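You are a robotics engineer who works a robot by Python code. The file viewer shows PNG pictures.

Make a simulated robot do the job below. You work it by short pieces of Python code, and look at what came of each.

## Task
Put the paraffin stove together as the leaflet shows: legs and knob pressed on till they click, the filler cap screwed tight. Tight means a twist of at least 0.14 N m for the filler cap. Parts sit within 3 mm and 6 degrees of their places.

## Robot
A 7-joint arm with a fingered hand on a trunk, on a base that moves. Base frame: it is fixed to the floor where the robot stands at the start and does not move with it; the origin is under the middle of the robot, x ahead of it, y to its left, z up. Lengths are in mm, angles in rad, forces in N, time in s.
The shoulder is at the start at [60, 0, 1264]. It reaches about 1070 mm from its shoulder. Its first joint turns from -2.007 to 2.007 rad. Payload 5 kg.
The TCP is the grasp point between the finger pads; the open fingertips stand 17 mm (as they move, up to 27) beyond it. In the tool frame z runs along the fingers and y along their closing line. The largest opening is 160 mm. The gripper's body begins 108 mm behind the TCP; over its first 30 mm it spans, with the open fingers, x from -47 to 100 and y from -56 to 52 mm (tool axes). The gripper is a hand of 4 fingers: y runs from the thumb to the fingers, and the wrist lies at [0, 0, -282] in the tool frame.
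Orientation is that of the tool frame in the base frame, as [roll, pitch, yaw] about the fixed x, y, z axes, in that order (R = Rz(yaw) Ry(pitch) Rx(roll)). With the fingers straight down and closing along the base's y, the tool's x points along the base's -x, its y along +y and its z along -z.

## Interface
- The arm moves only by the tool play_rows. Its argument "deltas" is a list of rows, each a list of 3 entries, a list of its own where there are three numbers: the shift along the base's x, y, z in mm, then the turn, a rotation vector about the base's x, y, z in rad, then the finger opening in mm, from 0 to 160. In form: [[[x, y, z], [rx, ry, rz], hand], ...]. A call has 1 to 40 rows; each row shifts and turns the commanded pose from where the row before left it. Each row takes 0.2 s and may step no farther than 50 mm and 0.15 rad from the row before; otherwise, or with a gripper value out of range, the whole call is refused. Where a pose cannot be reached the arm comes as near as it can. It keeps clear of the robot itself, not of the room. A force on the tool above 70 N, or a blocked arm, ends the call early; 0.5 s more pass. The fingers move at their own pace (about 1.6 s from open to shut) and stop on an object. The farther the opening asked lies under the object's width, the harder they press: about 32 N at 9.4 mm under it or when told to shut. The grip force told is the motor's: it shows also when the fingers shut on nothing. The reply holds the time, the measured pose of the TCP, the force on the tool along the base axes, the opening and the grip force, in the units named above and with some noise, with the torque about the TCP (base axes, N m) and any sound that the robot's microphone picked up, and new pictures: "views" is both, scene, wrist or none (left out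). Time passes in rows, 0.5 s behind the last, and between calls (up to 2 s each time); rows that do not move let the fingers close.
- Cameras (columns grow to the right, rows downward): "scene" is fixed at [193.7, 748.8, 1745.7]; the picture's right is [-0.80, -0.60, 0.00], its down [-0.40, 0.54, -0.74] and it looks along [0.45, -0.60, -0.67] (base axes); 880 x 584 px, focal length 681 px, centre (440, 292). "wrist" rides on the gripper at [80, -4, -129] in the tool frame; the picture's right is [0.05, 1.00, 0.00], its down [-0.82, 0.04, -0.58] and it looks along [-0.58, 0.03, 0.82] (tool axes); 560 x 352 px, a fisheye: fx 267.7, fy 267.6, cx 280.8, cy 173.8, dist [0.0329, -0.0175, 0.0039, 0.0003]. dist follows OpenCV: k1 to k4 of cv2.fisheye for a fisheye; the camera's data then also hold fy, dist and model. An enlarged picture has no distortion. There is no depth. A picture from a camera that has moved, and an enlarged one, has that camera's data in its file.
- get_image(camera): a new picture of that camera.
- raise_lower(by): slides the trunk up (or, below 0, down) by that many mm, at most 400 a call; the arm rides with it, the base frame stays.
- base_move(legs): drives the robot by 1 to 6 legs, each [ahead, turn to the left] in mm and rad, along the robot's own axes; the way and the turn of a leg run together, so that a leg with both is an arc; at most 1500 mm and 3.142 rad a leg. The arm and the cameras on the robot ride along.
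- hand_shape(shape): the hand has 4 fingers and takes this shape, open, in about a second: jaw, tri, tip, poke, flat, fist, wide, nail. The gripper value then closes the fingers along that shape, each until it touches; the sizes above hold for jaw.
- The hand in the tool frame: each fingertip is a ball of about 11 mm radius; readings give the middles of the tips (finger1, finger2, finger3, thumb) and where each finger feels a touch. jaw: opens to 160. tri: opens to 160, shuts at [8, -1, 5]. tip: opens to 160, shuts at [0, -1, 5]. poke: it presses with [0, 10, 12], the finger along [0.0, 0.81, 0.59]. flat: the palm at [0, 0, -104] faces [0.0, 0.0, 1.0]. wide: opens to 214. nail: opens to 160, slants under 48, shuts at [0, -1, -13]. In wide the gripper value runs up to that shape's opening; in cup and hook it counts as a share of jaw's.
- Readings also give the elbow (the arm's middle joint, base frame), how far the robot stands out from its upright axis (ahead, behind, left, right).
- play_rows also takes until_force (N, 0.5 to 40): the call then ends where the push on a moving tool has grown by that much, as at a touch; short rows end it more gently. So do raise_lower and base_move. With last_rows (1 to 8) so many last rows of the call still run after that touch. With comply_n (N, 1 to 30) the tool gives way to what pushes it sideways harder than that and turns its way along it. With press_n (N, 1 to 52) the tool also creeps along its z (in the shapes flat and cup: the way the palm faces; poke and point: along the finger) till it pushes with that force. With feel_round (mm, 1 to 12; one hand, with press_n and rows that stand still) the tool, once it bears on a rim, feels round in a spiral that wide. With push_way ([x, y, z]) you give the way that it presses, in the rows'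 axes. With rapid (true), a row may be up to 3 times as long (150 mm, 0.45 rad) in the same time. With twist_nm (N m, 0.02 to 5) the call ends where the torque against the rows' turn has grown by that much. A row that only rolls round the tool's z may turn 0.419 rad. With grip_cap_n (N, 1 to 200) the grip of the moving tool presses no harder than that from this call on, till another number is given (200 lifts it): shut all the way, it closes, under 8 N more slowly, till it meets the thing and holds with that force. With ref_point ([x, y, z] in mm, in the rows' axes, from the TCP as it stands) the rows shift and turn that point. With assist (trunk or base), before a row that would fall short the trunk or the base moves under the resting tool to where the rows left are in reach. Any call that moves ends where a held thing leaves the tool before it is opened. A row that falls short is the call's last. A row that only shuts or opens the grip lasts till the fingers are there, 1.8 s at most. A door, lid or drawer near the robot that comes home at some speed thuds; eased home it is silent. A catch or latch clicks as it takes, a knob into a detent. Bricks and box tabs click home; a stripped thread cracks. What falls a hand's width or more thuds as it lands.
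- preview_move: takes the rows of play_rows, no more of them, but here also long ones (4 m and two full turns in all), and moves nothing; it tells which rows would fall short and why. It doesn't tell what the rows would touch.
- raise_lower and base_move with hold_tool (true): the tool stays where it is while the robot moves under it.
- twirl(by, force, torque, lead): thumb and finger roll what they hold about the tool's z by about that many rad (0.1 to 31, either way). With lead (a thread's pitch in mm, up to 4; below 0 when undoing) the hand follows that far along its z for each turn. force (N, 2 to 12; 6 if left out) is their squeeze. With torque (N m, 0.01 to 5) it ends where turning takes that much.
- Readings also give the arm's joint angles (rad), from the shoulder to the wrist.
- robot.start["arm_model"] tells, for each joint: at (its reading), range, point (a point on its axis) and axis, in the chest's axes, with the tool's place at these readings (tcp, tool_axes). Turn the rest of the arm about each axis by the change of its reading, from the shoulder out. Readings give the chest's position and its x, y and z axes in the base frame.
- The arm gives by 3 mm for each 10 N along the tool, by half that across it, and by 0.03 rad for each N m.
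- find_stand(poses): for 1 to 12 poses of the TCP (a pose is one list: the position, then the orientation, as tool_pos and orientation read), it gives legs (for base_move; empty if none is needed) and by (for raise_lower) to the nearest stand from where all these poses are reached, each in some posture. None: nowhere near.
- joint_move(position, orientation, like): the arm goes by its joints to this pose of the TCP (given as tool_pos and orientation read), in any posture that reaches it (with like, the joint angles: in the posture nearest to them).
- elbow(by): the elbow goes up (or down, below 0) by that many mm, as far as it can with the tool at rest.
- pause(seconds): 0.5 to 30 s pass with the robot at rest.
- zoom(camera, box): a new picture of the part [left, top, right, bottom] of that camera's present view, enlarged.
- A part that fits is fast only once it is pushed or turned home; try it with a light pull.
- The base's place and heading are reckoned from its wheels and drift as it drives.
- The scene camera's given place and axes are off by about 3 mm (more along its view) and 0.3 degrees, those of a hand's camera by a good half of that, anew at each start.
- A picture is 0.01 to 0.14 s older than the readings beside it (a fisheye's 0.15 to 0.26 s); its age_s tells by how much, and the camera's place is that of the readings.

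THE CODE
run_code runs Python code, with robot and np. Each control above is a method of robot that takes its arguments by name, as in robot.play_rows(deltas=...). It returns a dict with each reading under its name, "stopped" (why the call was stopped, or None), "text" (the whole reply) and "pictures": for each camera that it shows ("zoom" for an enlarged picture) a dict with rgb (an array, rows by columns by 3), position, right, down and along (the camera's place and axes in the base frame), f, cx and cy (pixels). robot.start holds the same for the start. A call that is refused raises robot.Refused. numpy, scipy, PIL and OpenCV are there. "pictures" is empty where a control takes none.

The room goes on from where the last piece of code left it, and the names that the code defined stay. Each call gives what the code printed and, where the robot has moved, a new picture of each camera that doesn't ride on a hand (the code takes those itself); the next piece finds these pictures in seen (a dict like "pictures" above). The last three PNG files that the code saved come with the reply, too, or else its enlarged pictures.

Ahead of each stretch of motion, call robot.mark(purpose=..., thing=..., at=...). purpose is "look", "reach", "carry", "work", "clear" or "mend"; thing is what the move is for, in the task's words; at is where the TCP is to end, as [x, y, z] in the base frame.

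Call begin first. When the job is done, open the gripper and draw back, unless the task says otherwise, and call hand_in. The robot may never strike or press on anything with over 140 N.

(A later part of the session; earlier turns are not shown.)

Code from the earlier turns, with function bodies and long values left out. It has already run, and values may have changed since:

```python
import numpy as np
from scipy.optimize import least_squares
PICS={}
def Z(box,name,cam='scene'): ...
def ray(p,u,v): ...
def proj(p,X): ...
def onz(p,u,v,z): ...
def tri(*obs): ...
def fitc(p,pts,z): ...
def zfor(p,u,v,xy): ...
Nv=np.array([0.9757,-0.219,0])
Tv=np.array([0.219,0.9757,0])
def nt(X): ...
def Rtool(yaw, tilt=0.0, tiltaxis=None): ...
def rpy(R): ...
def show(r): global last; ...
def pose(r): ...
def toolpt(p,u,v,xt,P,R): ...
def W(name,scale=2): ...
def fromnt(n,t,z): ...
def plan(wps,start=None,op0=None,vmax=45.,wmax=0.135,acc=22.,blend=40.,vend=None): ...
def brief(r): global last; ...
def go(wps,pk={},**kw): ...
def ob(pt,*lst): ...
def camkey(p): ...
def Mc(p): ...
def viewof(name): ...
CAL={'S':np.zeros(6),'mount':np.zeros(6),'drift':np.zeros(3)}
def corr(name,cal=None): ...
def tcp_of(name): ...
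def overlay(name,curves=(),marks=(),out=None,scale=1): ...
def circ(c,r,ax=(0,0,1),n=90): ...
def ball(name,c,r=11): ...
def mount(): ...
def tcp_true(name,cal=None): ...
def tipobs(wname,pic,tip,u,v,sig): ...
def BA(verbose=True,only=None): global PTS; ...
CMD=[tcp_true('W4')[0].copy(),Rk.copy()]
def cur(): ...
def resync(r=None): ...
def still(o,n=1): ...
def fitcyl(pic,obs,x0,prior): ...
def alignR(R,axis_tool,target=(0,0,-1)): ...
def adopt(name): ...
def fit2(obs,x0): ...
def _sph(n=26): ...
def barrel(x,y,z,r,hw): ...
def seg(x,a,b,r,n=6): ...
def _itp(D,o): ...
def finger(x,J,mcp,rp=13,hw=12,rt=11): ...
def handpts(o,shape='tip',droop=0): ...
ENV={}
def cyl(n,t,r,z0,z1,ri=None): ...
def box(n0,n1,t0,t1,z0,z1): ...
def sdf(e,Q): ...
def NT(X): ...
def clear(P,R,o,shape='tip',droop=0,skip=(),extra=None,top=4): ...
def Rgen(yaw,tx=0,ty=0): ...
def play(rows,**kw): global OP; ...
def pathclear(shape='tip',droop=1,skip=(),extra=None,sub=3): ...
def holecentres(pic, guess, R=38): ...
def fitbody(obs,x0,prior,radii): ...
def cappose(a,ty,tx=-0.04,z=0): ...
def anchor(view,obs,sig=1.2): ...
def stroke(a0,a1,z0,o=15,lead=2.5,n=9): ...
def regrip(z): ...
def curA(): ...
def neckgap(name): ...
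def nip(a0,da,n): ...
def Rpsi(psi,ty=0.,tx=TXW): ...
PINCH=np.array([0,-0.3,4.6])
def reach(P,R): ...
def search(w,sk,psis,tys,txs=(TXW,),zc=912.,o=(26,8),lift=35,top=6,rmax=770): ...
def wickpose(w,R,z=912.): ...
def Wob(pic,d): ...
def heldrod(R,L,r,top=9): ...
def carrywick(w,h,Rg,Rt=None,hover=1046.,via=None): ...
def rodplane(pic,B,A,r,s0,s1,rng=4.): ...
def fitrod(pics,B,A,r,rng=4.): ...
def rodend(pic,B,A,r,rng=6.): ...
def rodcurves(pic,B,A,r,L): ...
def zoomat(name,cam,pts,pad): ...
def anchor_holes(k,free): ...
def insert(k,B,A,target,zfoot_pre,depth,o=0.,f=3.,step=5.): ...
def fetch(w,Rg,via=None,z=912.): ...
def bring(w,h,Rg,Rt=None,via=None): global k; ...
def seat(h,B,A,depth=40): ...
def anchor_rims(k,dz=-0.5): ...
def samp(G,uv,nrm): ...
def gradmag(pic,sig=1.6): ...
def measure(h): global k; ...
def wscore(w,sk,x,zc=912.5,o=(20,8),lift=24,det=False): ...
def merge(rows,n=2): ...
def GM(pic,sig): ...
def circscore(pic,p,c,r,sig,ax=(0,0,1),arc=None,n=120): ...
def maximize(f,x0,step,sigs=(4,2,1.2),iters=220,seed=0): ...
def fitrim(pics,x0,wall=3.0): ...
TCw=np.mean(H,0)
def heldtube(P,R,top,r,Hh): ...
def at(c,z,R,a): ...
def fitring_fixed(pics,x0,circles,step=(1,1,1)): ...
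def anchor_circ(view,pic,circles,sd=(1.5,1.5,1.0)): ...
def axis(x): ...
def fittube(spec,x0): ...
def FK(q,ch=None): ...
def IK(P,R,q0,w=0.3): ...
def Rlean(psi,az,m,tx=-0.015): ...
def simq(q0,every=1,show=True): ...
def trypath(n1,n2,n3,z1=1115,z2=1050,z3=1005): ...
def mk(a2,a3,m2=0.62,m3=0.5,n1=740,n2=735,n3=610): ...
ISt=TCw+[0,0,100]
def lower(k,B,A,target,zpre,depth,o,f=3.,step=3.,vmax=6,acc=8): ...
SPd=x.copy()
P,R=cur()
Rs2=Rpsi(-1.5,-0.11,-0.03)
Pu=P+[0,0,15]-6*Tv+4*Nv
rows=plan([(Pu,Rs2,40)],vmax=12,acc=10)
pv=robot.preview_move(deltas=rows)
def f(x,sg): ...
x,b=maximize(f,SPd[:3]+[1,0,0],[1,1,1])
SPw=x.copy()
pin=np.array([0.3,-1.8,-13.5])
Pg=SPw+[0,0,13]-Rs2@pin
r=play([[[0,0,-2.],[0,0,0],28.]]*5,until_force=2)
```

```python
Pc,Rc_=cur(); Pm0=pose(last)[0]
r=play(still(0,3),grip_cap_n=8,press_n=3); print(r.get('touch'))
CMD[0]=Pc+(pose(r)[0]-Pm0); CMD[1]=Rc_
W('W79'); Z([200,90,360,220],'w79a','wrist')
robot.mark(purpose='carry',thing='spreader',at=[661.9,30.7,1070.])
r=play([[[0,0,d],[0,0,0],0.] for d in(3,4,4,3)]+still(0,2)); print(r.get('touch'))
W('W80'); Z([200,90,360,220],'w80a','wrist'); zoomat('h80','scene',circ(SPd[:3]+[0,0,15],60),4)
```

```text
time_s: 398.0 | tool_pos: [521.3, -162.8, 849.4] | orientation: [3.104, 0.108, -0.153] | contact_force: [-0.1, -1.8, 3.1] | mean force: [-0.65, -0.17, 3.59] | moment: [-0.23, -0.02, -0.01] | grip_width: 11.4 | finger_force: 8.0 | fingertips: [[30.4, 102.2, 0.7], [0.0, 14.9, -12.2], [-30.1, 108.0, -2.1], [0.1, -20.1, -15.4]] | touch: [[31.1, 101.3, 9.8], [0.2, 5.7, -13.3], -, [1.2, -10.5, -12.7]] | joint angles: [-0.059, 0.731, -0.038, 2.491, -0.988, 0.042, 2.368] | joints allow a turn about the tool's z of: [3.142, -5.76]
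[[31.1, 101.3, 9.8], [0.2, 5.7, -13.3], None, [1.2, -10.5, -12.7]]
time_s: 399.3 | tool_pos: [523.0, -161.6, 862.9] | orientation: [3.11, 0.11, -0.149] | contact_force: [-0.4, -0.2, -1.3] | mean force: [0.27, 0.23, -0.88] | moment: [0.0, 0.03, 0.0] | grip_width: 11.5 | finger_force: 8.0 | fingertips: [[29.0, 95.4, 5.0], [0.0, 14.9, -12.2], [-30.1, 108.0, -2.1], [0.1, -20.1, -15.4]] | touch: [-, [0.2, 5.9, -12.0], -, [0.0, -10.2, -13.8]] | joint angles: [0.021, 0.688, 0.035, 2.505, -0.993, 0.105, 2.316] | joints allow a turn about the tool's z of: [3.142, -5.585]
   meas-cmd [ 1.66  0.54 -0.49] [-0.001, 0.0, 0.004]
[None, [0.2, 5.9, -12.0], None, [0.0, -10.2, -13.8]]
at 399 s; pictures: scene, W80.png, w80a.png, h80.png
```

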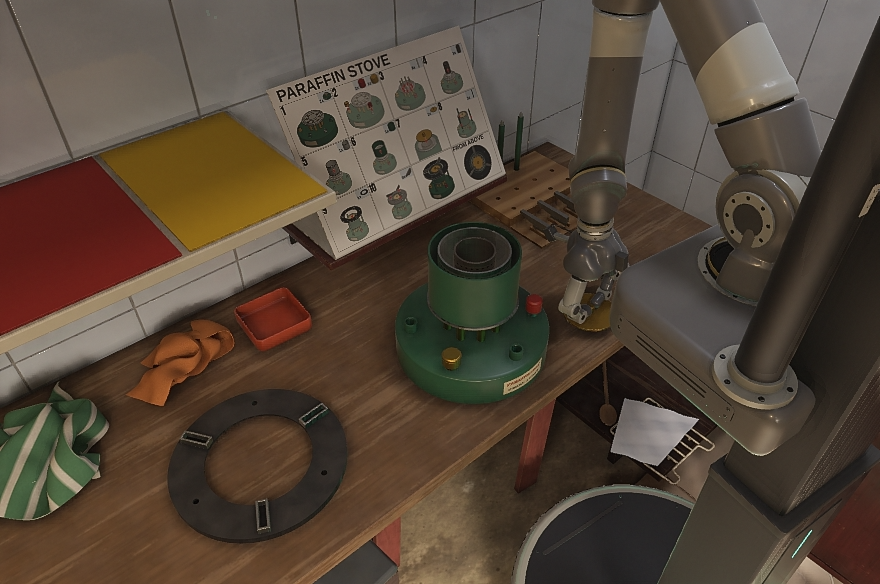

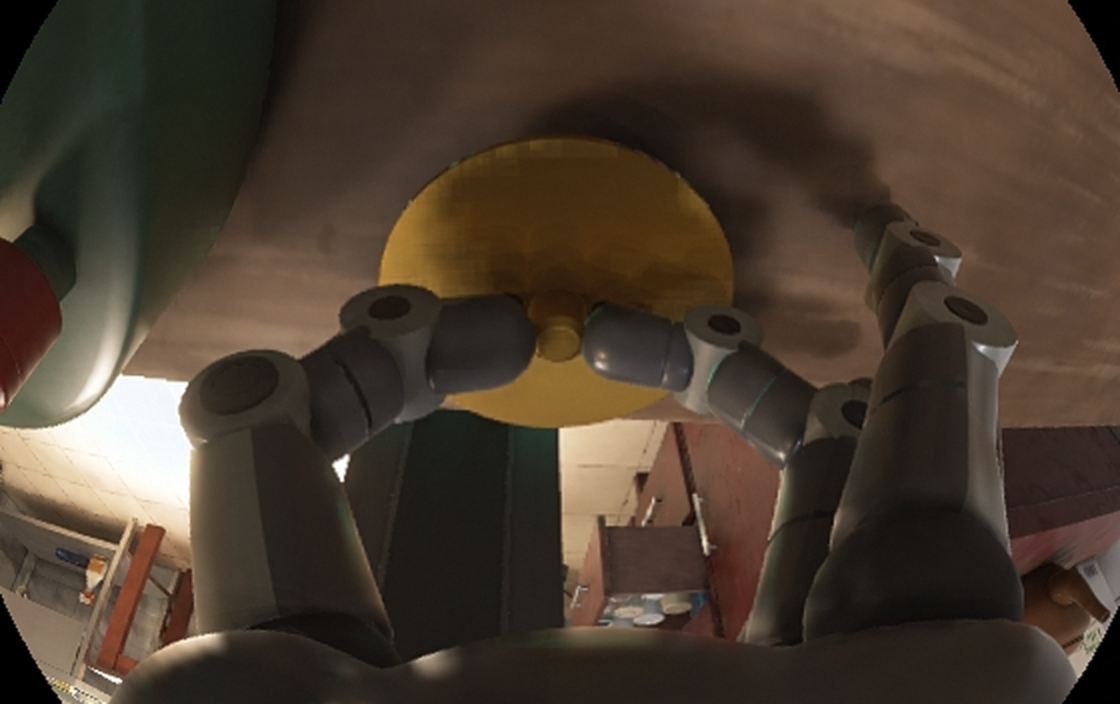

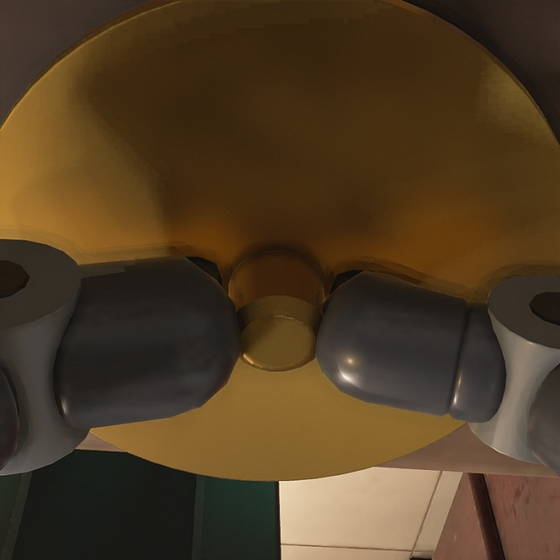

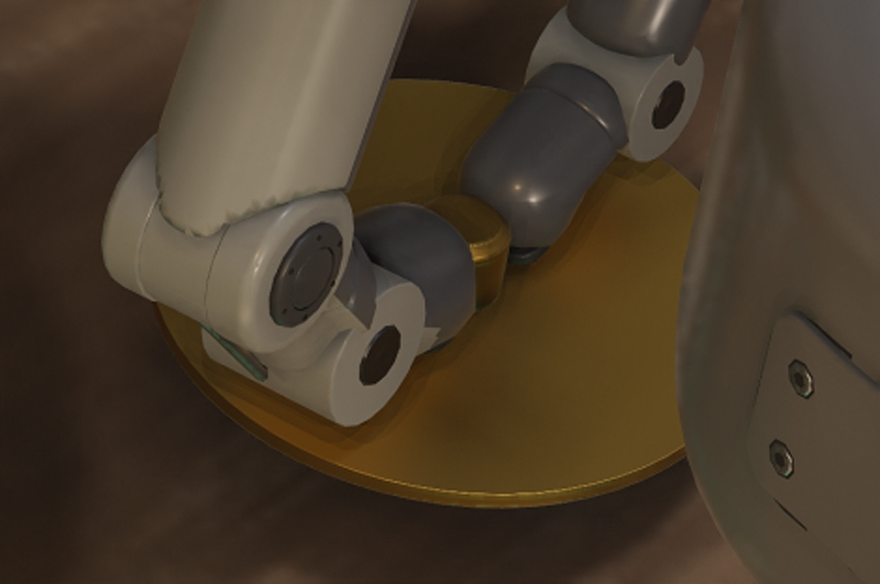

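```python
CAL['w80']=np.array([0,.8,-.5,0,0,0]); Pt,Rt=tcp_true('W80')
def fitdisc(spec,x0):
    ps={s[0]:corr(s[0]) for s in spec}
    f=lambda x,sg: sum(w*circscore(p,ps[p],x[:3]+axis(x)*h,r,sg,axis(x),arc) for p,h,r,arc,w in spec)
    return maximize(f,x0,[1,1,1,.01,.01],iters=260)
x,b=fitdisc([('w80a',0,50,None,2),('w80a',14,5.7,None,.5),('h80',0,50,None,2),('h80',-3,50,(1,.3),1)],np.r_[SPw[:2],864,0,0]); print(x.round(3).tolist())
a_d=Rt.T@(x[:3]-Pt); print(a_d,Rt.T@-axis(x))
P,R=cur(); ENV.pop('spreader'); ENV.pop('sknob')
held=np.c_[(np.r_[circ(x[:3],49,n=30),circ(x[:3]-[0,0,10],30,n=20)]-Pt)@Rt,np.ones(50)]
Pa=at(TCw,1087.,R,a_d)
wps=[(fromnt(585,-48,930),R,0,40),(fromnt(625,-20,1100),R,0,70),(Pa+[0,0,8],R,0,15),(Pa,R,0)]
wps=[(fromnt(585,-48,930),R,0,40),(fromnt(625,-20,1108),R,0,70),(Pa,R,0)]
rows=plan(wps,acc=12,vmax=38); pc=pathclear('tip',1,skip=('table',),extra=held); print(len(rows),pc,[round(reach(*p[:2])) for p in plan.poses]); pv=robot.preview_move(deltas=rows); print(pv['text'][:200])
```

```text
[523.434, -159.134, 862.623, 0.011, 0.012]
[ 0.49 -1.84 -0.98] [ 0.1  -0.02  0.99]
15 [(6.5, 14, 'innerS', 'f2tip'), (9.3, 13, 'outerS', 'f2tip'), (11.7, 12, 'casingS', 'f2tip'), (34.7, 1, 'tank', 'th'), (43.5, 3, 'knob', 'th')] [318, 319, 323, 331, 339, 346, 354, 366, 380, 393, 400, 408, 419, 430, 437, 440]
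every row is in reach
fingertips at the last pose, as now bent (base frame): [[676.0, -69.0, 1080.0], [660.0, 14.0, 1098.0], [616.0, -73.0, 1094.0], [666.0, 49.0, 1100.0]]
at 399 s; pictures: scene
```

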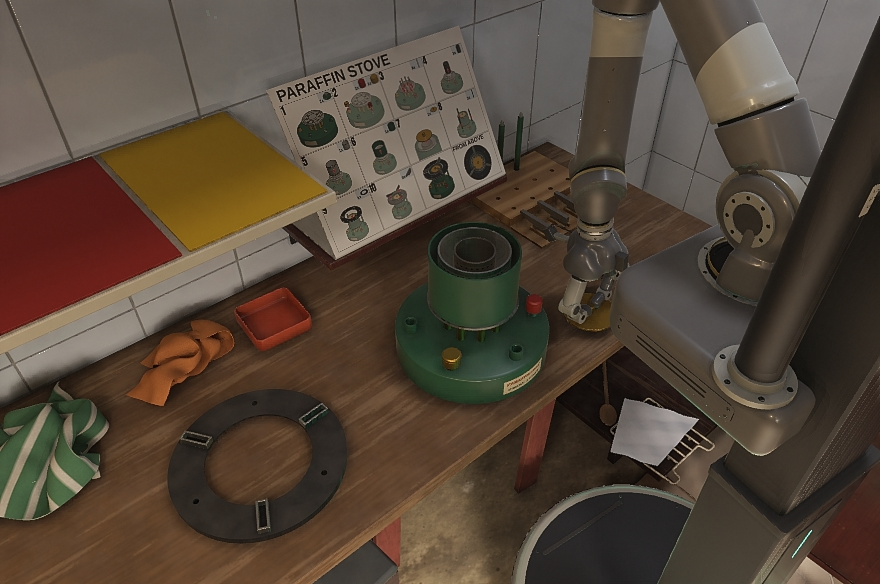

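```python
r=play(rows); print(r.get('touch'))
W('W81'); Z([170,60,400,260],'w81a','wrist'); zoomat('h81','scene',np.r_[circ(ISt,78),circ(ISt+[0,0,40],50)],4)
CAL['w81']=np.array([0,.8,-.5,0,0,0])
anchor_circ('w81','w81a',[(ISt,75),(ISt,72),(ISt,59),(ISt,56)])
Pt,Rt=tcp_true('W81')
x,b=fitdisc([('w81a',0,50,None,2),('w81a',14,5.7,None,.5),('h81',0,50,None,2),('h81',-3,50,(1,.3),1)],np.r_[Pt+Rt@a_d,0,0]); print(x.round(3).tolist(),x[:3]-ISt,Pt+Rt@a_d-ISt)
A=axis(x); B=x[:3]
overlay('w81a',[circ(B,50,A),circ(ISt,75),circ(ISt,59)])
overlay('h81',[circ(B,50,A),circ(ISt,75),circ(ISt,59)])
```

```text
time_s: 402.8 | tool_pos: [661.9, 30.6, 1086.3] | orientation: [3.108, 0.11, -0.151] | contact_force: [0.6, 0.1, -0.3] | moment: [-0.04, -0.02, 0.03] | grip_width: 11.5 | finger_force: 7.8 | fingertips: [[29.0, 95.4, 5.0], [0.0, 14.9, -12.2], [-30.1, 108.0, -2.1], [0.1, -20.1, -15.4]] | touch: [-, [-0.6, 5.6, -12.1], -, [1.5, -8.9, -12.2]] | joint angles: [0.185, 0.361, 0.857, 2.147, -0.607, 1.047, 1.962] | joints allow a turn about the tool's z of: [1.222, -5.236]
   meas-cmd [0.89 1.69 0.16] [-0.003, 0.001, 0.003]
[None, [-0.6, 5.6, -12.1], None, [1.5, -8.9, -12.2]]
anchor w81 [ 0.94  1.44 -1.03]
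[664.625, 33.135, 1087.231, 0.006, 0.002] [ 2.75  2.46 22.08] [ 1.72  2.77 20.46]
at 403 s; pictures: scene, h81.png, w81a_o.png, h81_o.png
```

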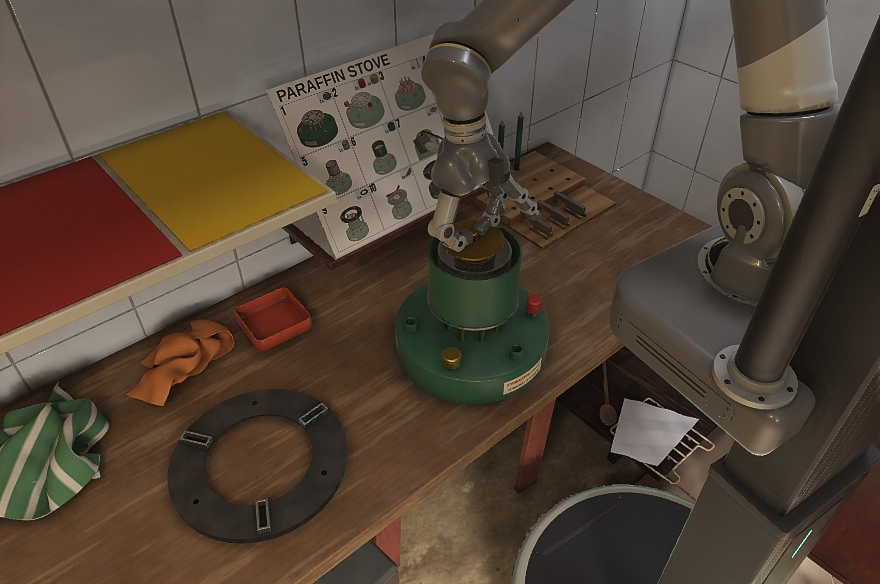

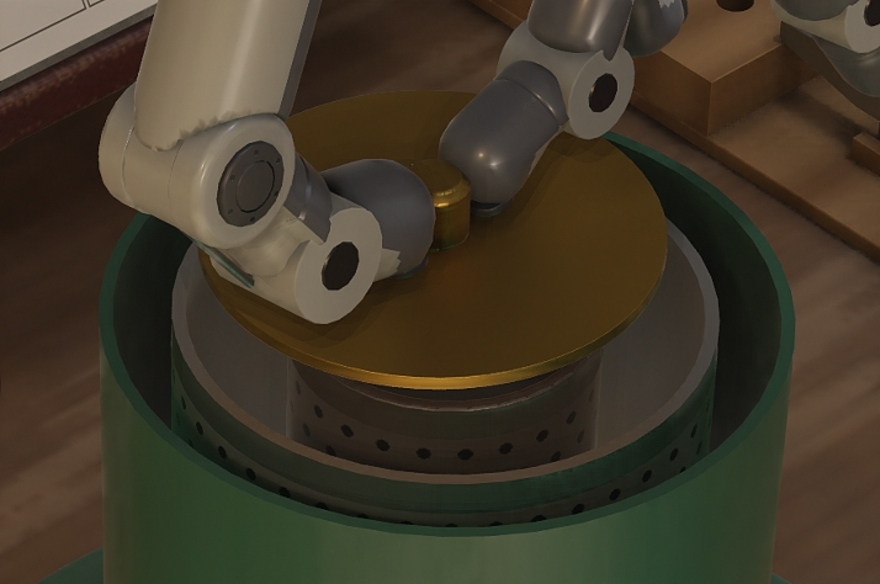

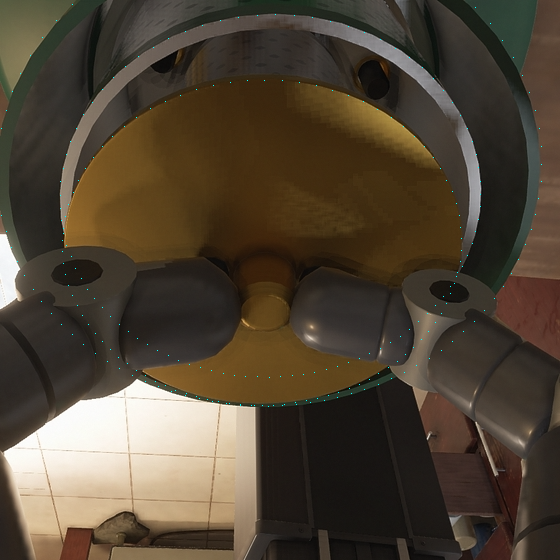

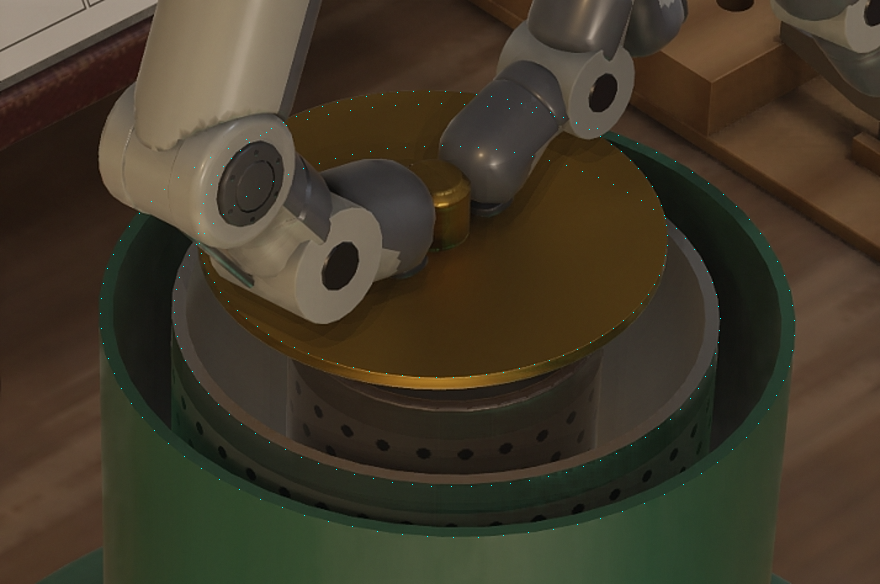

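```python
adopt('W81'); CMD[1]=R.copy(); z0=CMD[0][2]
r=go([(CMD[0]+[-2.5,-2.6,-8],R,0)],pk=dict(vmax=5,acc=6))
r=play([[[0,0,-2.5],[0,0,0],0.]]*6,until_force=2.5)
print('disc top above rim',B[2]+CMD[0][2]-z0-ISt[2])
W('W82'); zoomat('h82','scene',np.r_[circ(ISt,78),circ(ISt+[0,0,40],50)],4)
overlay('h82',[circ(ISt+[0,0,3],50),circ(ISt,75),circ(ISt,59)])
```

```text
time_s: 403.6 | tool_pos: [659.3, 28.1, 1078.1] | orientation: [3.11, 0.11, -0.149] | contact_force: [-0.2, -0.2, -0.5] | moment: [0.01, 0.01, -0.04] | grip_width: 11.5 | finger_force: 8.4 | fingertips: [[29.0, 95.4, 5.0], [0.0, 14.9, -12.2], [-30.1, 108.0, -2.1], [0.1, -20.1, -15.4]] | touch: [-, [-0.2, 5.5, -12.4], -, [0.2, -9.1, -13.7]] | joint angles: [0.183, 0.37, 0.848, 2.161, -0.609, 1.023, 1.976] | joints allow a turn about the tool's z of: [1.222, -5.236]
   meas-cmd [-0.94 -0.98  1.35] [-0.001, 0.0, 0.004]
time_s: 405.4 | tool_pos: [659.9, 26.2, 1066.3] | orientation: [3.11, 0.108, -0.149] | contact_force: [-0.8, -0.3, 1.4] | moment: [0.01, 0.0, -0.04] | grip_width: 11.4 | finger_force: 8.0 | fingertips: [[29.0, 95.4, 5.0], [-0.1, 14.2, -11.4], [-30.1, 108.0, -2.1], [0.1, -20.1, -15.4]] | touch: [-, [0.5, 5.5, -13.3], -, [0.9, -9.8, -13.1]] | joint angles: [0.164, 0.391, 0.827, 2.168, -0.625, 0.993, 2.002] | joints allow a turn about the tool's z of: [1.222, -5.411] | stopped in row 6: the force on the tool changed by as much as was asked; the commanded pose now lies on the row's line, as far along as the tool got
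disc top above rim 3.634749452527103
at 405 s; pictures: scene, W82.png, h82.png, h82_o.png
```

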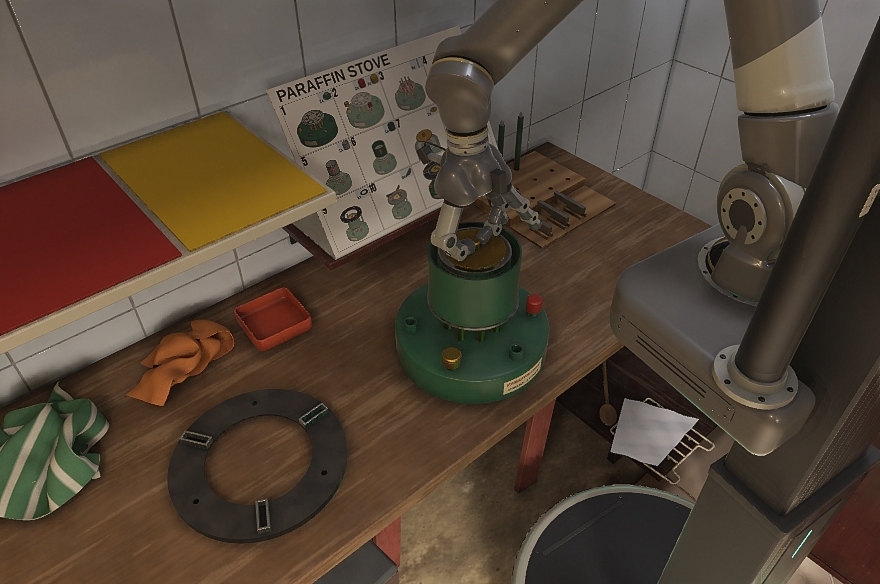

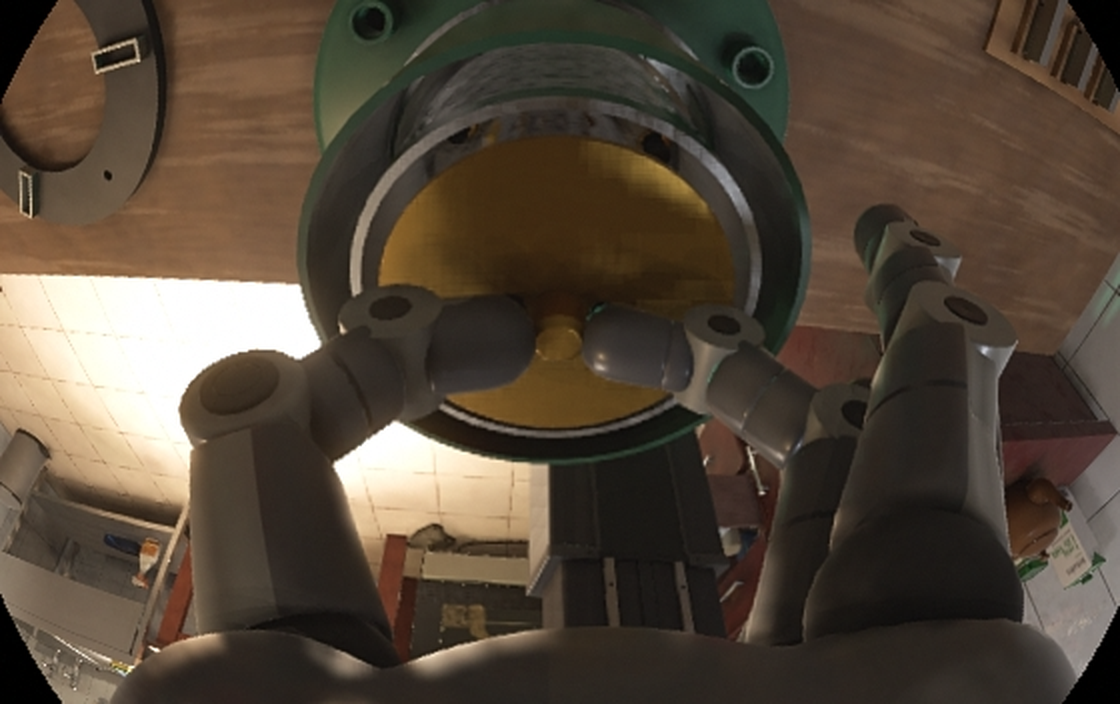

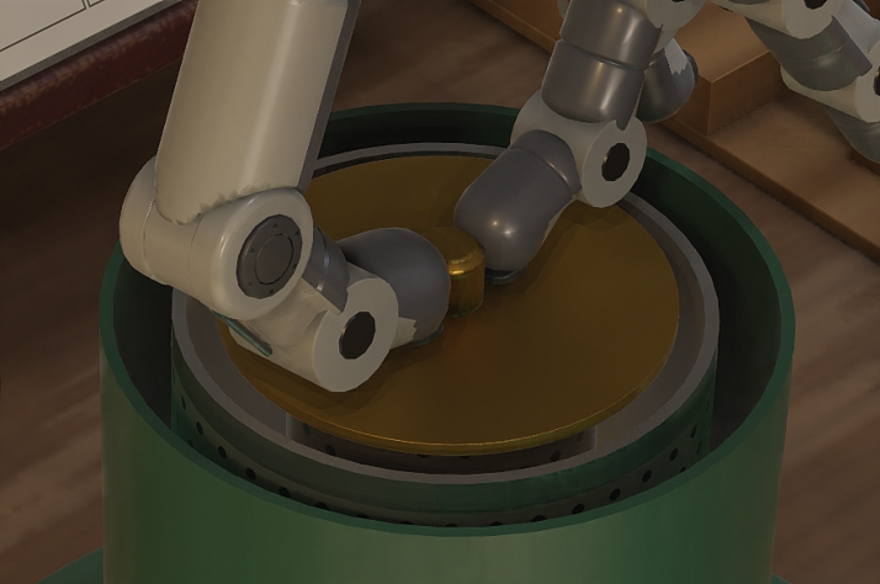

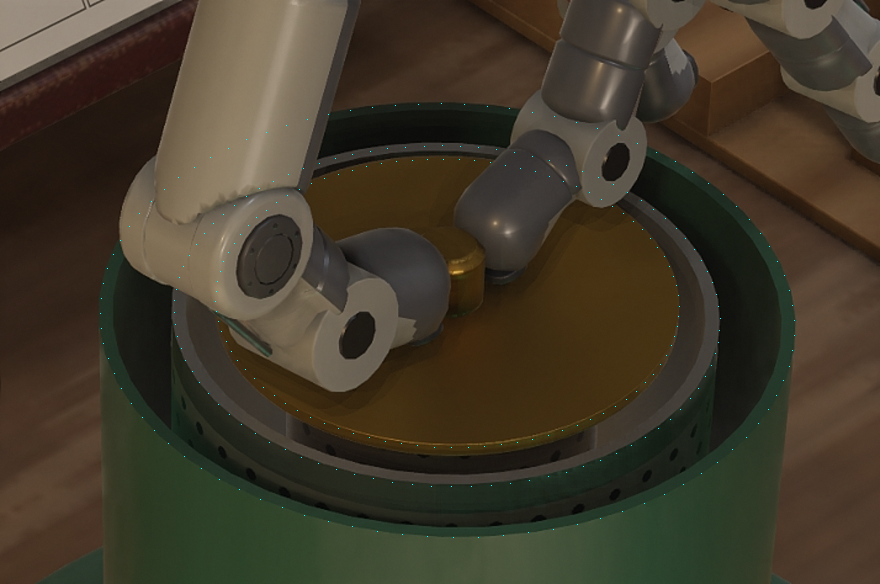

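```python
ENV['spreaderS']=cyl(638.8,174.5,50,1065,1068.5); ENV['sknobS']=cyl(638.8,174.5,7.5,1068,1082.5)
Z([480,100,560,190],'h83'); Z([435,85,495,150],'h83b'); Z([140,0,420,70],'w82a','wrist')
```

```text
at 405 s; pictures: h83.png, h83b.png, w82a.png
```

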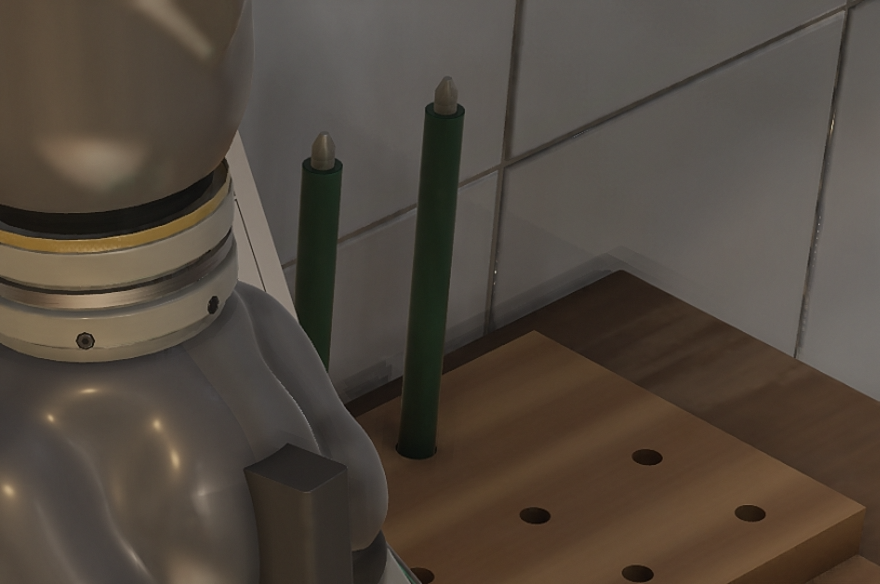

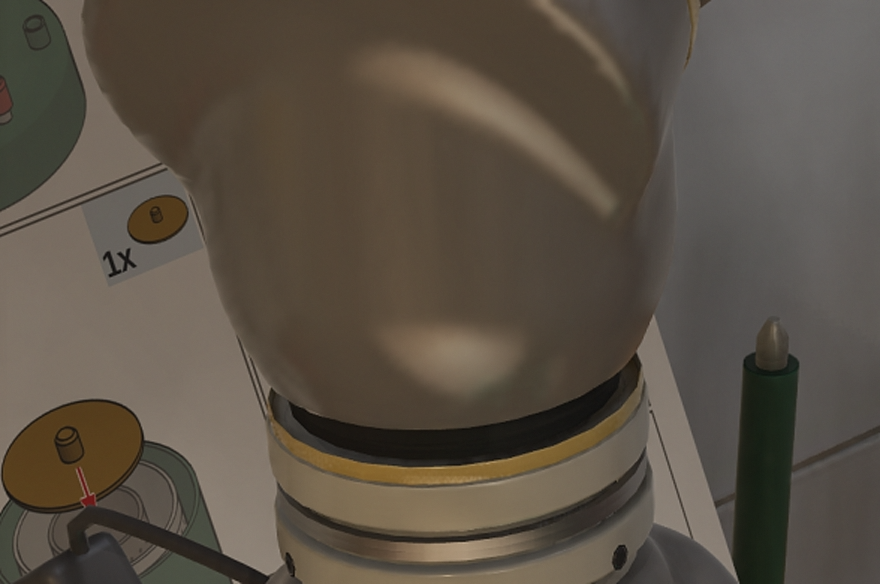

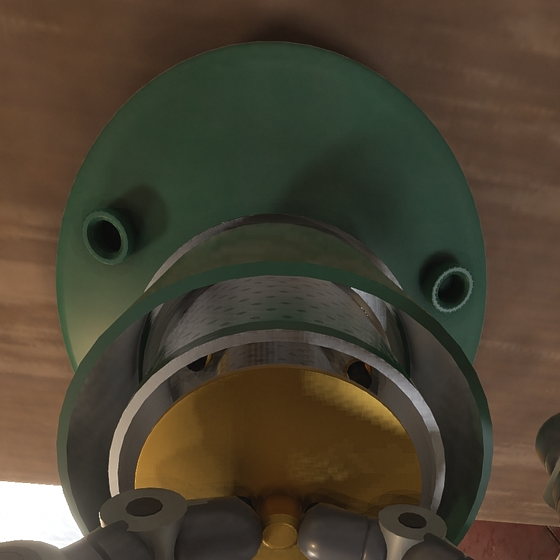

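```python
p=corr('h83')
b0=onz(p,417,451,866.7); print('leg0 foot',b0,nt(b0))
for nm,uv in(('sh0',(445,109)),('tip0',(447.5,76))):
    X=zfor(p,*uv,b0[:2]); print(nm,X, PTS['leg0'])
e1=zfor(p,426,109,b0[:2]); d=np.linalg.norm(zfor(p,445,109,b0[:2])-p['position']); print('dia',(465-426)*d/p['f'],'pin',(458-434)*d/p['f'])
Z([395,308,427,340],'hA'); Z([500,336,532,368],'hB')
CAL['w82']=CAL['w81'].copy()
anchor_circ('w82','w82a',[(ISt,75),(ISt,72),(ISt,59),(ISt,56)])
SKn={}
for nm,x0,pics in(('A',[735.2,110.1,922.6],['hA']),('B',[556.3,53.8,922.6],['hB']),('A2',[735.2,110.1,922.6],['w82a']),('C',[693.6,-72.8,922.6],['w82a'])):
    def f(x,sg): return sum(circscore(q,corr(q),np.r_[x[:2],922.6],x[2],sg*(1.5 if q[0]=='h' else .7))+circscore(q,corr(q),np.r_[x[:2],922.6],x[3],sg*(1.5 if q[0]=='h' else .7)) for q in pics)
    x,b=maximize(f,[x0[0],x0[1],11.3,8.5],[1,1,.3,.3],iters=120); SKn[nm]=x; v=x[:2]-TCw[:2]; print(nm,x,np.linalg.norm(v).round(2),np.degrees(np.arctan2(v[1],v[0])).round(2))
overlay('hA',[circ(np.r_[SKn['A'][:2],922.6],r_) for r_ in SKn['A'][2:]])
overlay('hB',[circ(np.r_[SKn['B'][:2],922.6],r_) for r_ in SKn['B'][2:]])
overlay('w82a',[circ(np.r_[SKn[q][:2],922.6],r_,n=24) for q in('A2','C') for r_ in SKn[q][2:]],scale=2)
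```

```text
leg0 foot [ 893.57 -491.99  866.7 ] [ 979.6  -284.35  866.7 ]
sh0 [ 893.68 -491.93 1005.19] [ 894.65 -492.97 1015.91]
tip0 [ 893.75 -491.89 1017.72] [ 894.65 -492.97 1015.91]
dia 14.157878006595636 pin 8.71254031175116
anchor w82 [-0.54  1.1   0.22]
A [735.06 110.82  10.23   7.27] 108.54 47.6
B [555.9   55.11   8.49   8.49] 108.76 167.02
A2 [735.71 108.62  10.11   6.79] 107.36 46.55
C [693.39 -71.95  10.12   7.19] 107.36 -72.93
at 405 s; pictures: hA_o.png, hB_o.png, w82a_o.png
```

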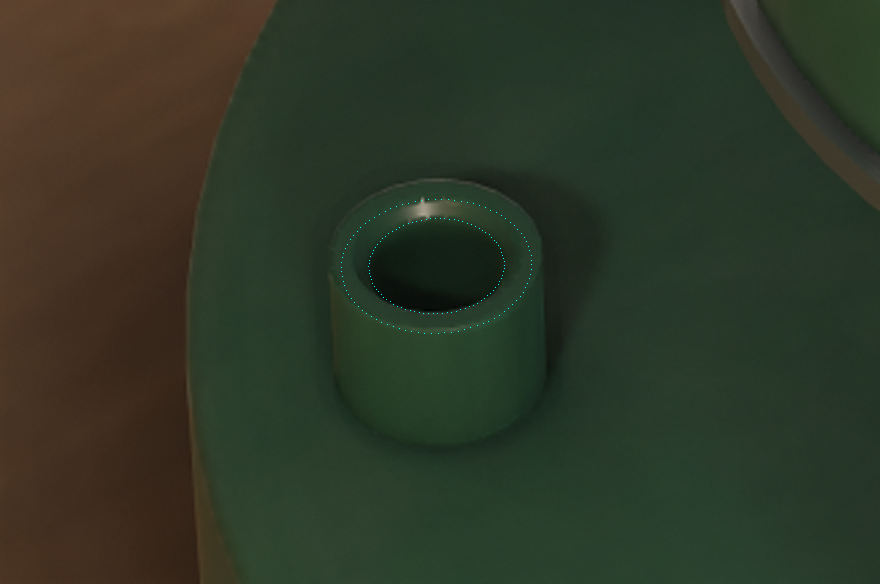

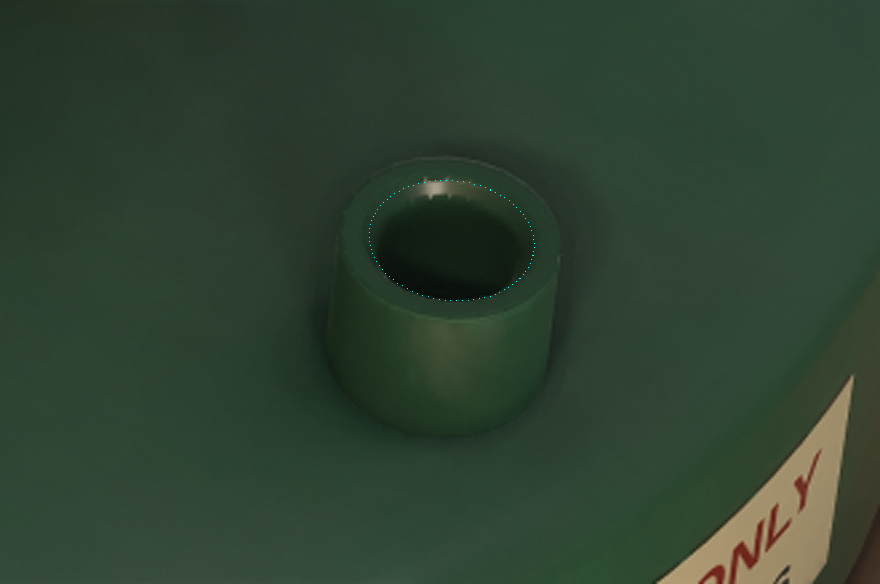

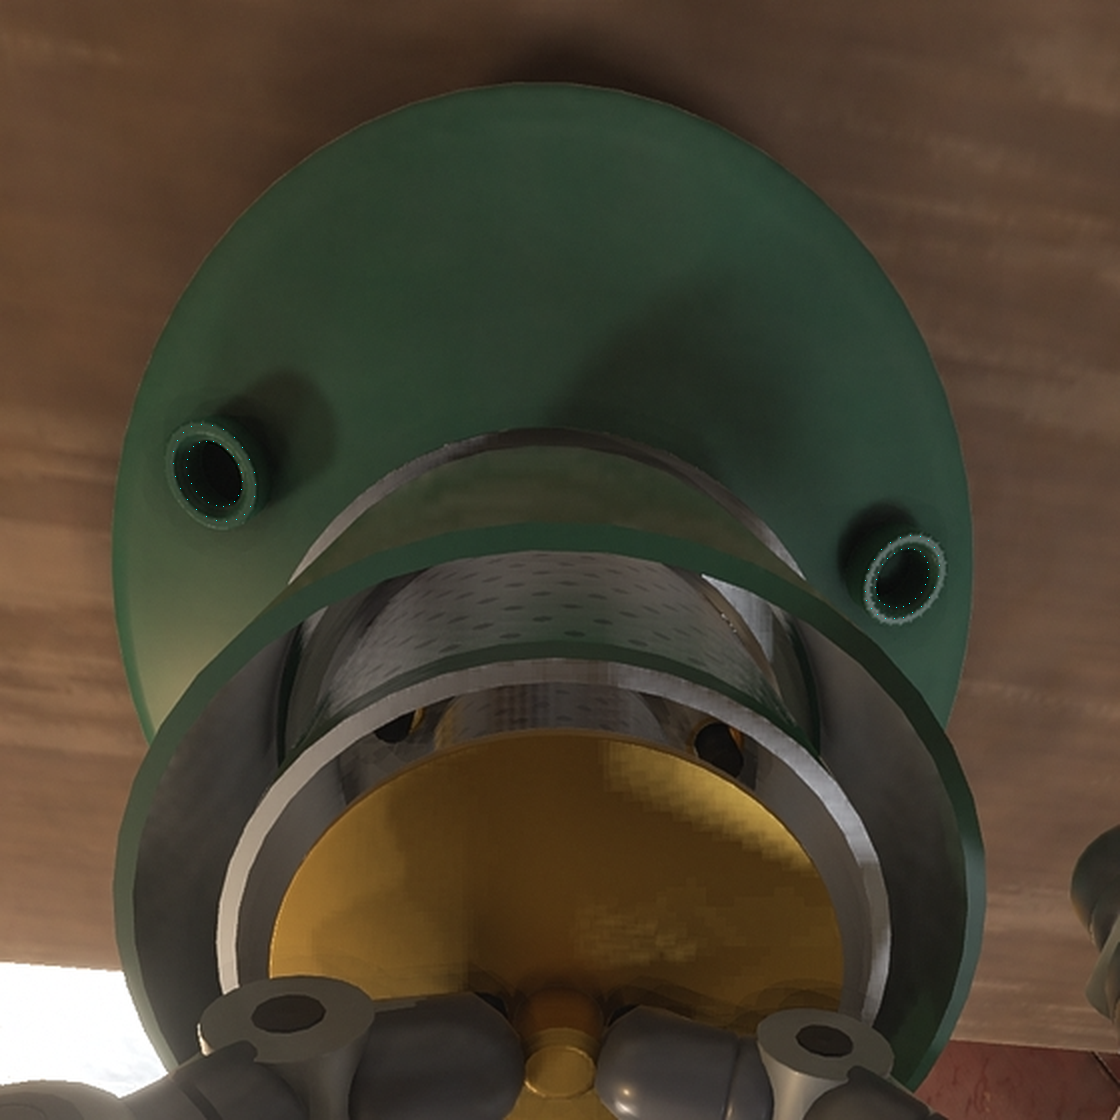

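```python
pa,pb=corr('hA'),corr('hB')
def res(x):
    z,an,Rr=x; a=np.r_[TCw[:2]+Rr*np.array([np.cos(an),np.sin(an)]),z]; b=np.r_[TCw[:2]+Rr*np.array([np.cos(an+2*np.pi/3),np.sin(an+2*np.pi/3)]),z]
    return np.r_[proj(pa,a)[0]-[436,254],proj(pb,b)[0]-[451,238.5]]
s=least_squares(res,[922.6,.822,108]); print(s.x,np.degrees(s.x[1]),s.fun)
zS,an,Rr=s.x
SOCK={n:np.r_[TCw[:2]+Rr*np.array([np.cos(an+i*2*np.pi/3),np.sin(an+i*2*np.pi/3)]),zS] for i,n in enumerate('ABC')}; print(SOCK,{n:nt(v) for n,v in SOCK.items()})
for q in list(ENV):
    if q.startswith('in') and q!='innerS': ENV.pop(q)
def legscore(c,R,skip,o=(28,8),lift=28):
    P=c-R@PINCH
    return min(clear(P,R,o[0],droop=0,skip=skip,top=1)[0],clear(P,R,o[1],droop=1,skip=skip,top=1)[0],clear(P+[0,0,lift],R,o[1],droop=1,skip=skip,top=1)[0]),reach(P,R)
for i,sk in enumerate((('leg0',),('leg0','leg1'),('leg0','leg1','leg2'))):
    c=np.r_[PTS['leg%d'%i][:2],990.]; out=[]
    for psi in np.arange(-3.8,2.2,0.15):
        for ty in np.arange(-.8,.81,.1):
            for tx in(-0.065,):
                m,rc=legscore(c,Rpsi(psi,ty,tx),sk)
                if rc<760: out.append((m[0],round(psi,2),round(ty,2),m[1],m[2],round(rc)))
    print('leg',i); 
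    for o in sorted(out,reverse=True)[:8]: print('  ',o)
    print('  small lean',sorted([o for o in out if abs(o[2])<0.25],reverse=True)[:3])
```

```text
[922.94   0.82 108.57] 46.95182911491842 [-2.01  1.33 -1.8  -1.42]
{'A': array([735.99, 110.01, 922.94]), 'B': array([556.11,  55.19, 922.94]), 'C': array([693.53, -73.18, 922.94])} {'A': array([694.01, 268.52, 922.94]), 'B': array([530.51, 175.63, 922.94]), 'C': array([692.71,  80.48, 922.94])}
leg 0
   (23.1, np.float64(-3.8), np.float64(-0.8), 'wall', 'th', 746)
   (20.0, np.float64(-3.8), np.float64(-0.7), 'wall', 'th', 746)
   (17.1, np.float64(2.05), np.float64(-0.8), 'leg2', 'f3tip', 659)
   (16.9, np.float64(-3.8), np.float64(-0.6), 'wall', 'th', 746)
   (14.8, np.float64(2.05), np.float64(-0.7), 'leg2', 'f3tip', 667)
   (13.6, np.float64(-3.8), np.float64(-0.5), 'wall', 'th', 748)
   (12.9, np.float64(2.05), np.float64(-0.6), 'leg2', 'f3tip', 678)
   (11.2, np.float64(2.05), np.float64(-0.5), 'leg2', 'f3tip', 690)
  small lean [(7.6, np.float64(2.05), np.float64(-0.2), 'leg2', 'f3tip', 736), (7.0, np.float64(2.05), np.float64(-0.1), 'leg2', 'f3tip', 753), (-1.4, np.float64(-2.6), np.float64(0.2), 'wall', 'th', 723)]
leg 1
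   (19.2, np.float64(-3.8), np.float64(-0.8), 'leaflet', 'f3tip', 712)
   (16.4, np.float64(-3.8), np.float64(-0.7), 'leaflet', 'f3tip', 713)
   (13.8, np.float64(-3.8), np.float64(-0.6), 'leaflet', 'f3tip', 715)
   (12.6, np.float64(-3.65), np.float64(-0.8), 'wall', 'th', 742)
   (11.2, np.float64(-3.8), np.float64(-0.5), 'leaflet', 'f3tip', 719)
   (10.2, np.float64(-3.65), np.float64(-0.7), 'wall', 'th', 740)
   (8.8, np.float64(-3.8), np.float64(-0.4), 'leaflet', 'f3tip', 724)
   (7.6, np.float64(-3.65), np.float64(-0.6), 'wall', 'th', 739)
  small lean [(2.9, np.float64(-3.8), np.float64(-0.2), 'wall', 'th', 737), (-1.3, np.float64(-3.8), np.float64(-0.1), 'wall', 'palm', 745), (-3.3, np.float64(-3.65), np.float64(-0.2), 'wall', 'th', 746)]
leg 2
   (-4.9, np.float64(-3.35), np.float64(-0.6), 'wall', 'th', 758)
   (-5.4, np.float64(-1.1), np.float64(0.8), 'leaflet', 'th', 574)
   (-6.2, np.float64(-3.35), np.float64(-0.5), 'wall', 'th', 752)
   (-7.4, np.float64(-3.35), np.float64(-0.4), 'wall', 'th', 748)
   (-8.1, np.float64(-1.1), np.float64(0.7), 'wall', 'f1tip', 583)
   (-8.7, np.float64(-3.35), np.float64(-0.3), 'wall', 'th', 744)
   (-9.9, np.float64(-3.35), np.float64(-0.2), 'wall', 'th', 741)
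   (-10.7, np.float64(-3.2), np.float64(-0.3), 'wall', 'th', 756)
  small lean [(-9.9, np.float64(-3.35), np.float64(-0.2), 'wall', 'th', 741), (-11.0, np.float64(-3.35), np.float64(-0.1), 'wall', 'th', 739), (-11.1, np.float64(-3.2), np.float64(-0.2), 'wall', 'th', 749)]
at 405 s; pictures: none, as the robot has not moved
```

```python
def legscore(c,R,skip,o=(30,14),lift=28,shape='jaw'):
    P=c-R@PINCH
    return min(clear(P,R,o[0],shape,skip=skip,top=1)[0],clear(P+[0,0,lift],R,o[1],shape,skip=skip,top=1)[0]),reach(P,R)
for ty in(0.3,0.5,0.7,1.2,1.57):
  print('ty',ty)
  for i,sk in enumerate((('leg0',),('leg0','leg1'),('leg0','leg1','leg2'))):
    c=np.r_[PTS['leg%d'%i][:2],990. if ty<1 else 955.]; out=[]
    for psi in np.arange(-2.0,0.2,0.05):
        m,rc=legscore(c,Rpsi(psi,ty,-0.065),sk)
        if rc<765: out.append((m[0],round(float(psi),2),m[1],m[2],round(rc)))
    print('  leg',i,sorted(out,reverse=True)[:2])
  for s in 'ABC':
    c=np.r_[SOCK[s][:2],1047. if ty<1 else 1012.]; out=[]
    for psi in np.arange(-3.1,3.2,0.2):
        m,rc=legscore(c,Rpsi(psi,ty,-0.065),())
        if 325<rc<765 and m[0]>6: out.append((round(float(psi),1),m[0],round(rc)))
    print('  sock',s,out)
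```

```text
ty 0.3
  leg 0 [(10.8, -1.1, 'leg1', 'th', 690), (9.4, -1.05, 'wall', 'f1', 693)]
  leg 1 [(10.0, -1.1, 'leg2', 'th', 666), (8.8, -1.05, 'wall', 'f1', 669)]
  leg 2 [(-8.8, 0.15, 'leaflet', 'cam', 740), (-9.0, 0.1, 'leaflet', 'cam', 736)]
  sock A [(2.1, 10.4, 577), (2.3, 8.7, 580)]
  sock B []
  sock C [(0.1, 12.2, 406)]
ty 0.5
  leg 0 [(14.2, -1.05, 'wall', 'f1', 667), (13.7, -1.1, 'leg1', 'th', 662)]
  leg 1 [(13.5, -1.05, 'wall', 'f1', 640), (12.8, -1.1, 'leg2', 'th', 634)]
  leg 2 [(7.0, -0.65, 'wall', 'f1', 661), (6.9, -0.7, 'leaflet', 'cam', 654)]
  sock A [(2.1, 13.0, 628), (2.3, 10.2, 630)]
  sock B []
  sock C [(-0.1, 7.8, 387), (0.1, 13.5, 415), (0.3, 6.4, 442)]
ty 0.7
  leg 0 [(18.8, -1.05, 'leg1', 'th', 649), (18.3, -1.0, 'wall', 'f1', 657)]
  leg 1 [(18.0, -1.05, 'leg2', 'th', 618), (17.6, -1.0, 'wall', 'f1', 626)]
  leg 2 [(12.8, -0.75, 'wall', 'f1', 638), (12.0, -0.7, 'wall', 'f1', 647)]
  sock A [(1.9, 7.6, 669), (2.1, 13.3, 675), (2.3, 12.6, 675), (2.5, 6.1, 670)]
  sock B [(-2.3, 6.6, 329)]
  sock C [(-0.1, 9.9, 393), (0.1, 14.9, 429), (0.3, 9.0, 464)]
ty 1.2
  leg 0 [(26.8, -0.8, 'leg1', 'thtip', 718), (26.3, -0.75, 'wall', 'f1', 731)]
  leg 1 [(26.5, -0.8, 'leg2', 'thtip', 681), (25.7, -0.75, 'wall', 'f1', 694)]
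  leg 2 [(22.5, -0.6, 'wall', 'f1', 697), (22.0, -0.65, 'shelf', 'th', 684)]
  sock A [(2.5, 14.6, 762), (2.7, 11.1, 748), (2.9, 6.8, 727)]
  sock B [(-2.3, 7.9, 388), (-2.1, 12.7, 346)]
  sock C [(-0.1, 10.3, 447), (0.1, 15.3, 494), (0.3, 16.0, 537), (0.5, 12.3, 576)]
ty 1.57
  leg 0 [(26.9, -0.8, 'leg1', 'thtip', 760), (25.7, -0.85, 'leg1', 'thtip', 747)]
  leg 1 [(29.1, -0.7, 'leg2', 'thtip', 750), (28.0, -0.65, 'wall', 'f3', 763)]
  leg 2 [(24.7, -0.55, 'shelf', 'thtip', 754), (23.7, -0.6, 'shelf', 'thtip', 741)]
  sock A [(-3.1, 9.9, 726), (3.1, 12.1, 740)]
  sock B [(-2.3, 8.0, 443), (-2.1, 12.8, 404), (-1.9, 18.0, 365), (-1.7, 22.3, 328)]
  sock C [(-0.1, 10.4, 503), (0.1, 15.4, 547), (0.3, 15.6, 590)]
at 405 s; pictures: none, as the robot has not moved
```

```python
for i,sk in enumerate((('leg0',),('leg0','leg1'))):
    c=np.r_[PTS['leg%d'%i][:2],995.]
    for ty in(0.3,0.5,0.7,0.9):
        out=[]
        for psi in np.arange(-2.8,-0.9,0.05):
            P_=c-Rpsi(psi,ty,-0.065)@PINCH; R_=Rpsi(psi,ty,-0.065)
            m=min(clear(P_,R_,28,'tip',0,skip=sk,top=1)[0],clear(P_,R_,14,'tip',1,skip=sk,top=1)[0],clear(P_+[0,0,28],R_,14,'tip',1,skip=sk,top=1)[0])
            out.append((m[0],round(float(psi),2),m[1],m[2],round(reach(P_,R_))))
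        print(i,ty,sorted(out,reverse=True)[:2])
p=robot.get_image(camera='scene')['pictures']['scene']; PICS['h84']=p
Z([200,90,360,290],'h84a')
print([k for k in PICS if k[0] in 'Ww'][:60])
```

```text
0 0.3 [(5.0, -2.5, 'wall', 'cam', 695), (3.8, -2.45, 'wall', 'cam', 692)]
0 0.5 [(8.0, -2.45, 'leaflet', 'wrist', 648), (7.4, -2.4, 'leg1', 'th', 643)]
0 0.7 [(8.9, -1.3, 'wall', 'f1tip', 613), (7.2, -1.35, 'leg1', 'th', 607)]
0 0.9 [(12.1, -1.3, 'leg1', 'th', 594), (10.3, -1.35, 'leg1', 'th', 586)]
1 0.3 [(0.9, -1.35, 'leg2', 'th', 655), (0.7, -1.3, 'wall', 'f1tip', 657)]
1 0.5 [(4.6, -1.3, 'wall', 'f1tip', 617), (3.7, -1.35, 'leg2', 'th', 613)]
1 0.7 [(8.2, -1.3, 'wall', 'f1tip', 584), (6.5, -1.35, 'leg2', 'th', 579)]
1 0.9 [(11.5, -1.3, 'leg2', 'th', 563), (9.6, -1.35, 'leg2', 'th', 555)]
['w0a', 'w0b', 'w0c', 'w0d', 'W1', 'W2', 'w2a', 'w2b', 'w2c', 'w2d', 'W3', 'w3a', 'w3b', 'w3c', 'w3d', 'w3e', 'w3f', 'w3g', 'W4', 'w4a', 'w4b', 'W5', 'w5a', 'W6', 'w6a', 'w6b', 'w6c', 'W7', 'w7a', 'W8', 'w8a', 'W9', 'w9a', 'W10', 'w10a', 'w10b', 'W13', 'w13a', 'w13b', 'W14', 'w14a', 'w15a', 'w16a', 'w17a', 'w18a', 'w19a', 'w20a', 'w21a', 'w22a', 'w23a', 'w24a', 'w25a', 'w26a', 'w27a', 'w28a', 'w29a', 'w30a', 'w31a', 'w32a', 'W33']
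at 405 s; pictures: h84a.png
```

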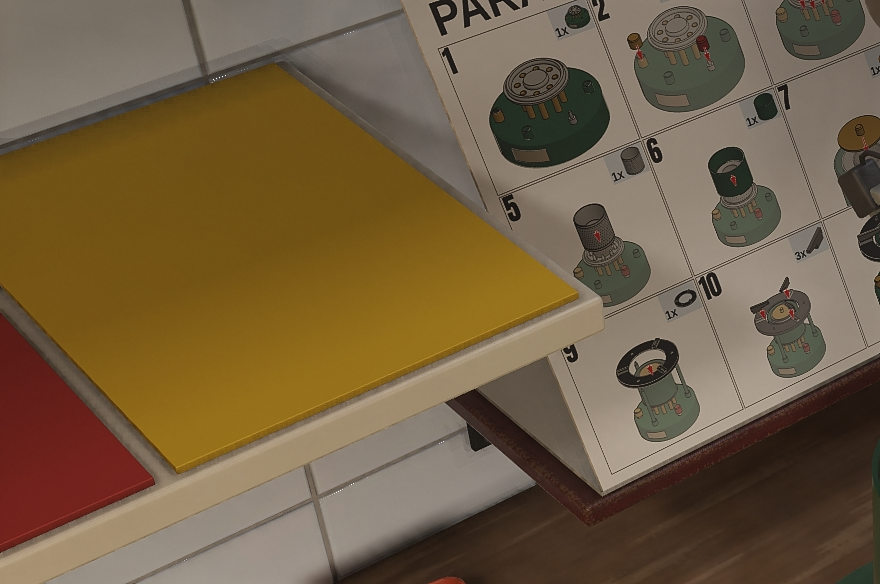

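```python
p=corr('h84a')
o,d=p['position'],None
def onn(p,u,v,n):
    X0=onz(p,u,v,1500.); X1=onz(p,u,v,1000.); a,b=nt(X0)[0],nt(X1)[0]; return X0+(X1-X0)*(n-a)/(b-a)
bk=onn(p,281,60,1048); print(nt(bk)); fr=onz(p,602,294,bk[2]); print(nt(fr)); print(nt(zfor(p,604,329,fr[:2])), nt(onz(p,0,556,bk[2])))
for z in(1150,1200,1250): print(z,nt(onz(p,281,60,z)),nt(onz(p,602,294,z)))
```

```text
[1048.    365.95 1213.15]
[ 730.39  361.95 1213.15]
[ 730.97  362.96 1193.09] [ 732.2   655.96 1213.15]
1150 [1169.15  317.95 1150.  ] [ 813.93  313.48 1150.  ]
1200 [1073.23  355.95 1200.  ] [ 747.78  351.86 1200.  ]
1250 [ 977.3   393.96 1250.  ] [ 681.63  390.24 1250.  ]
at 405 s; pictures: none, as the robot has not moved
```

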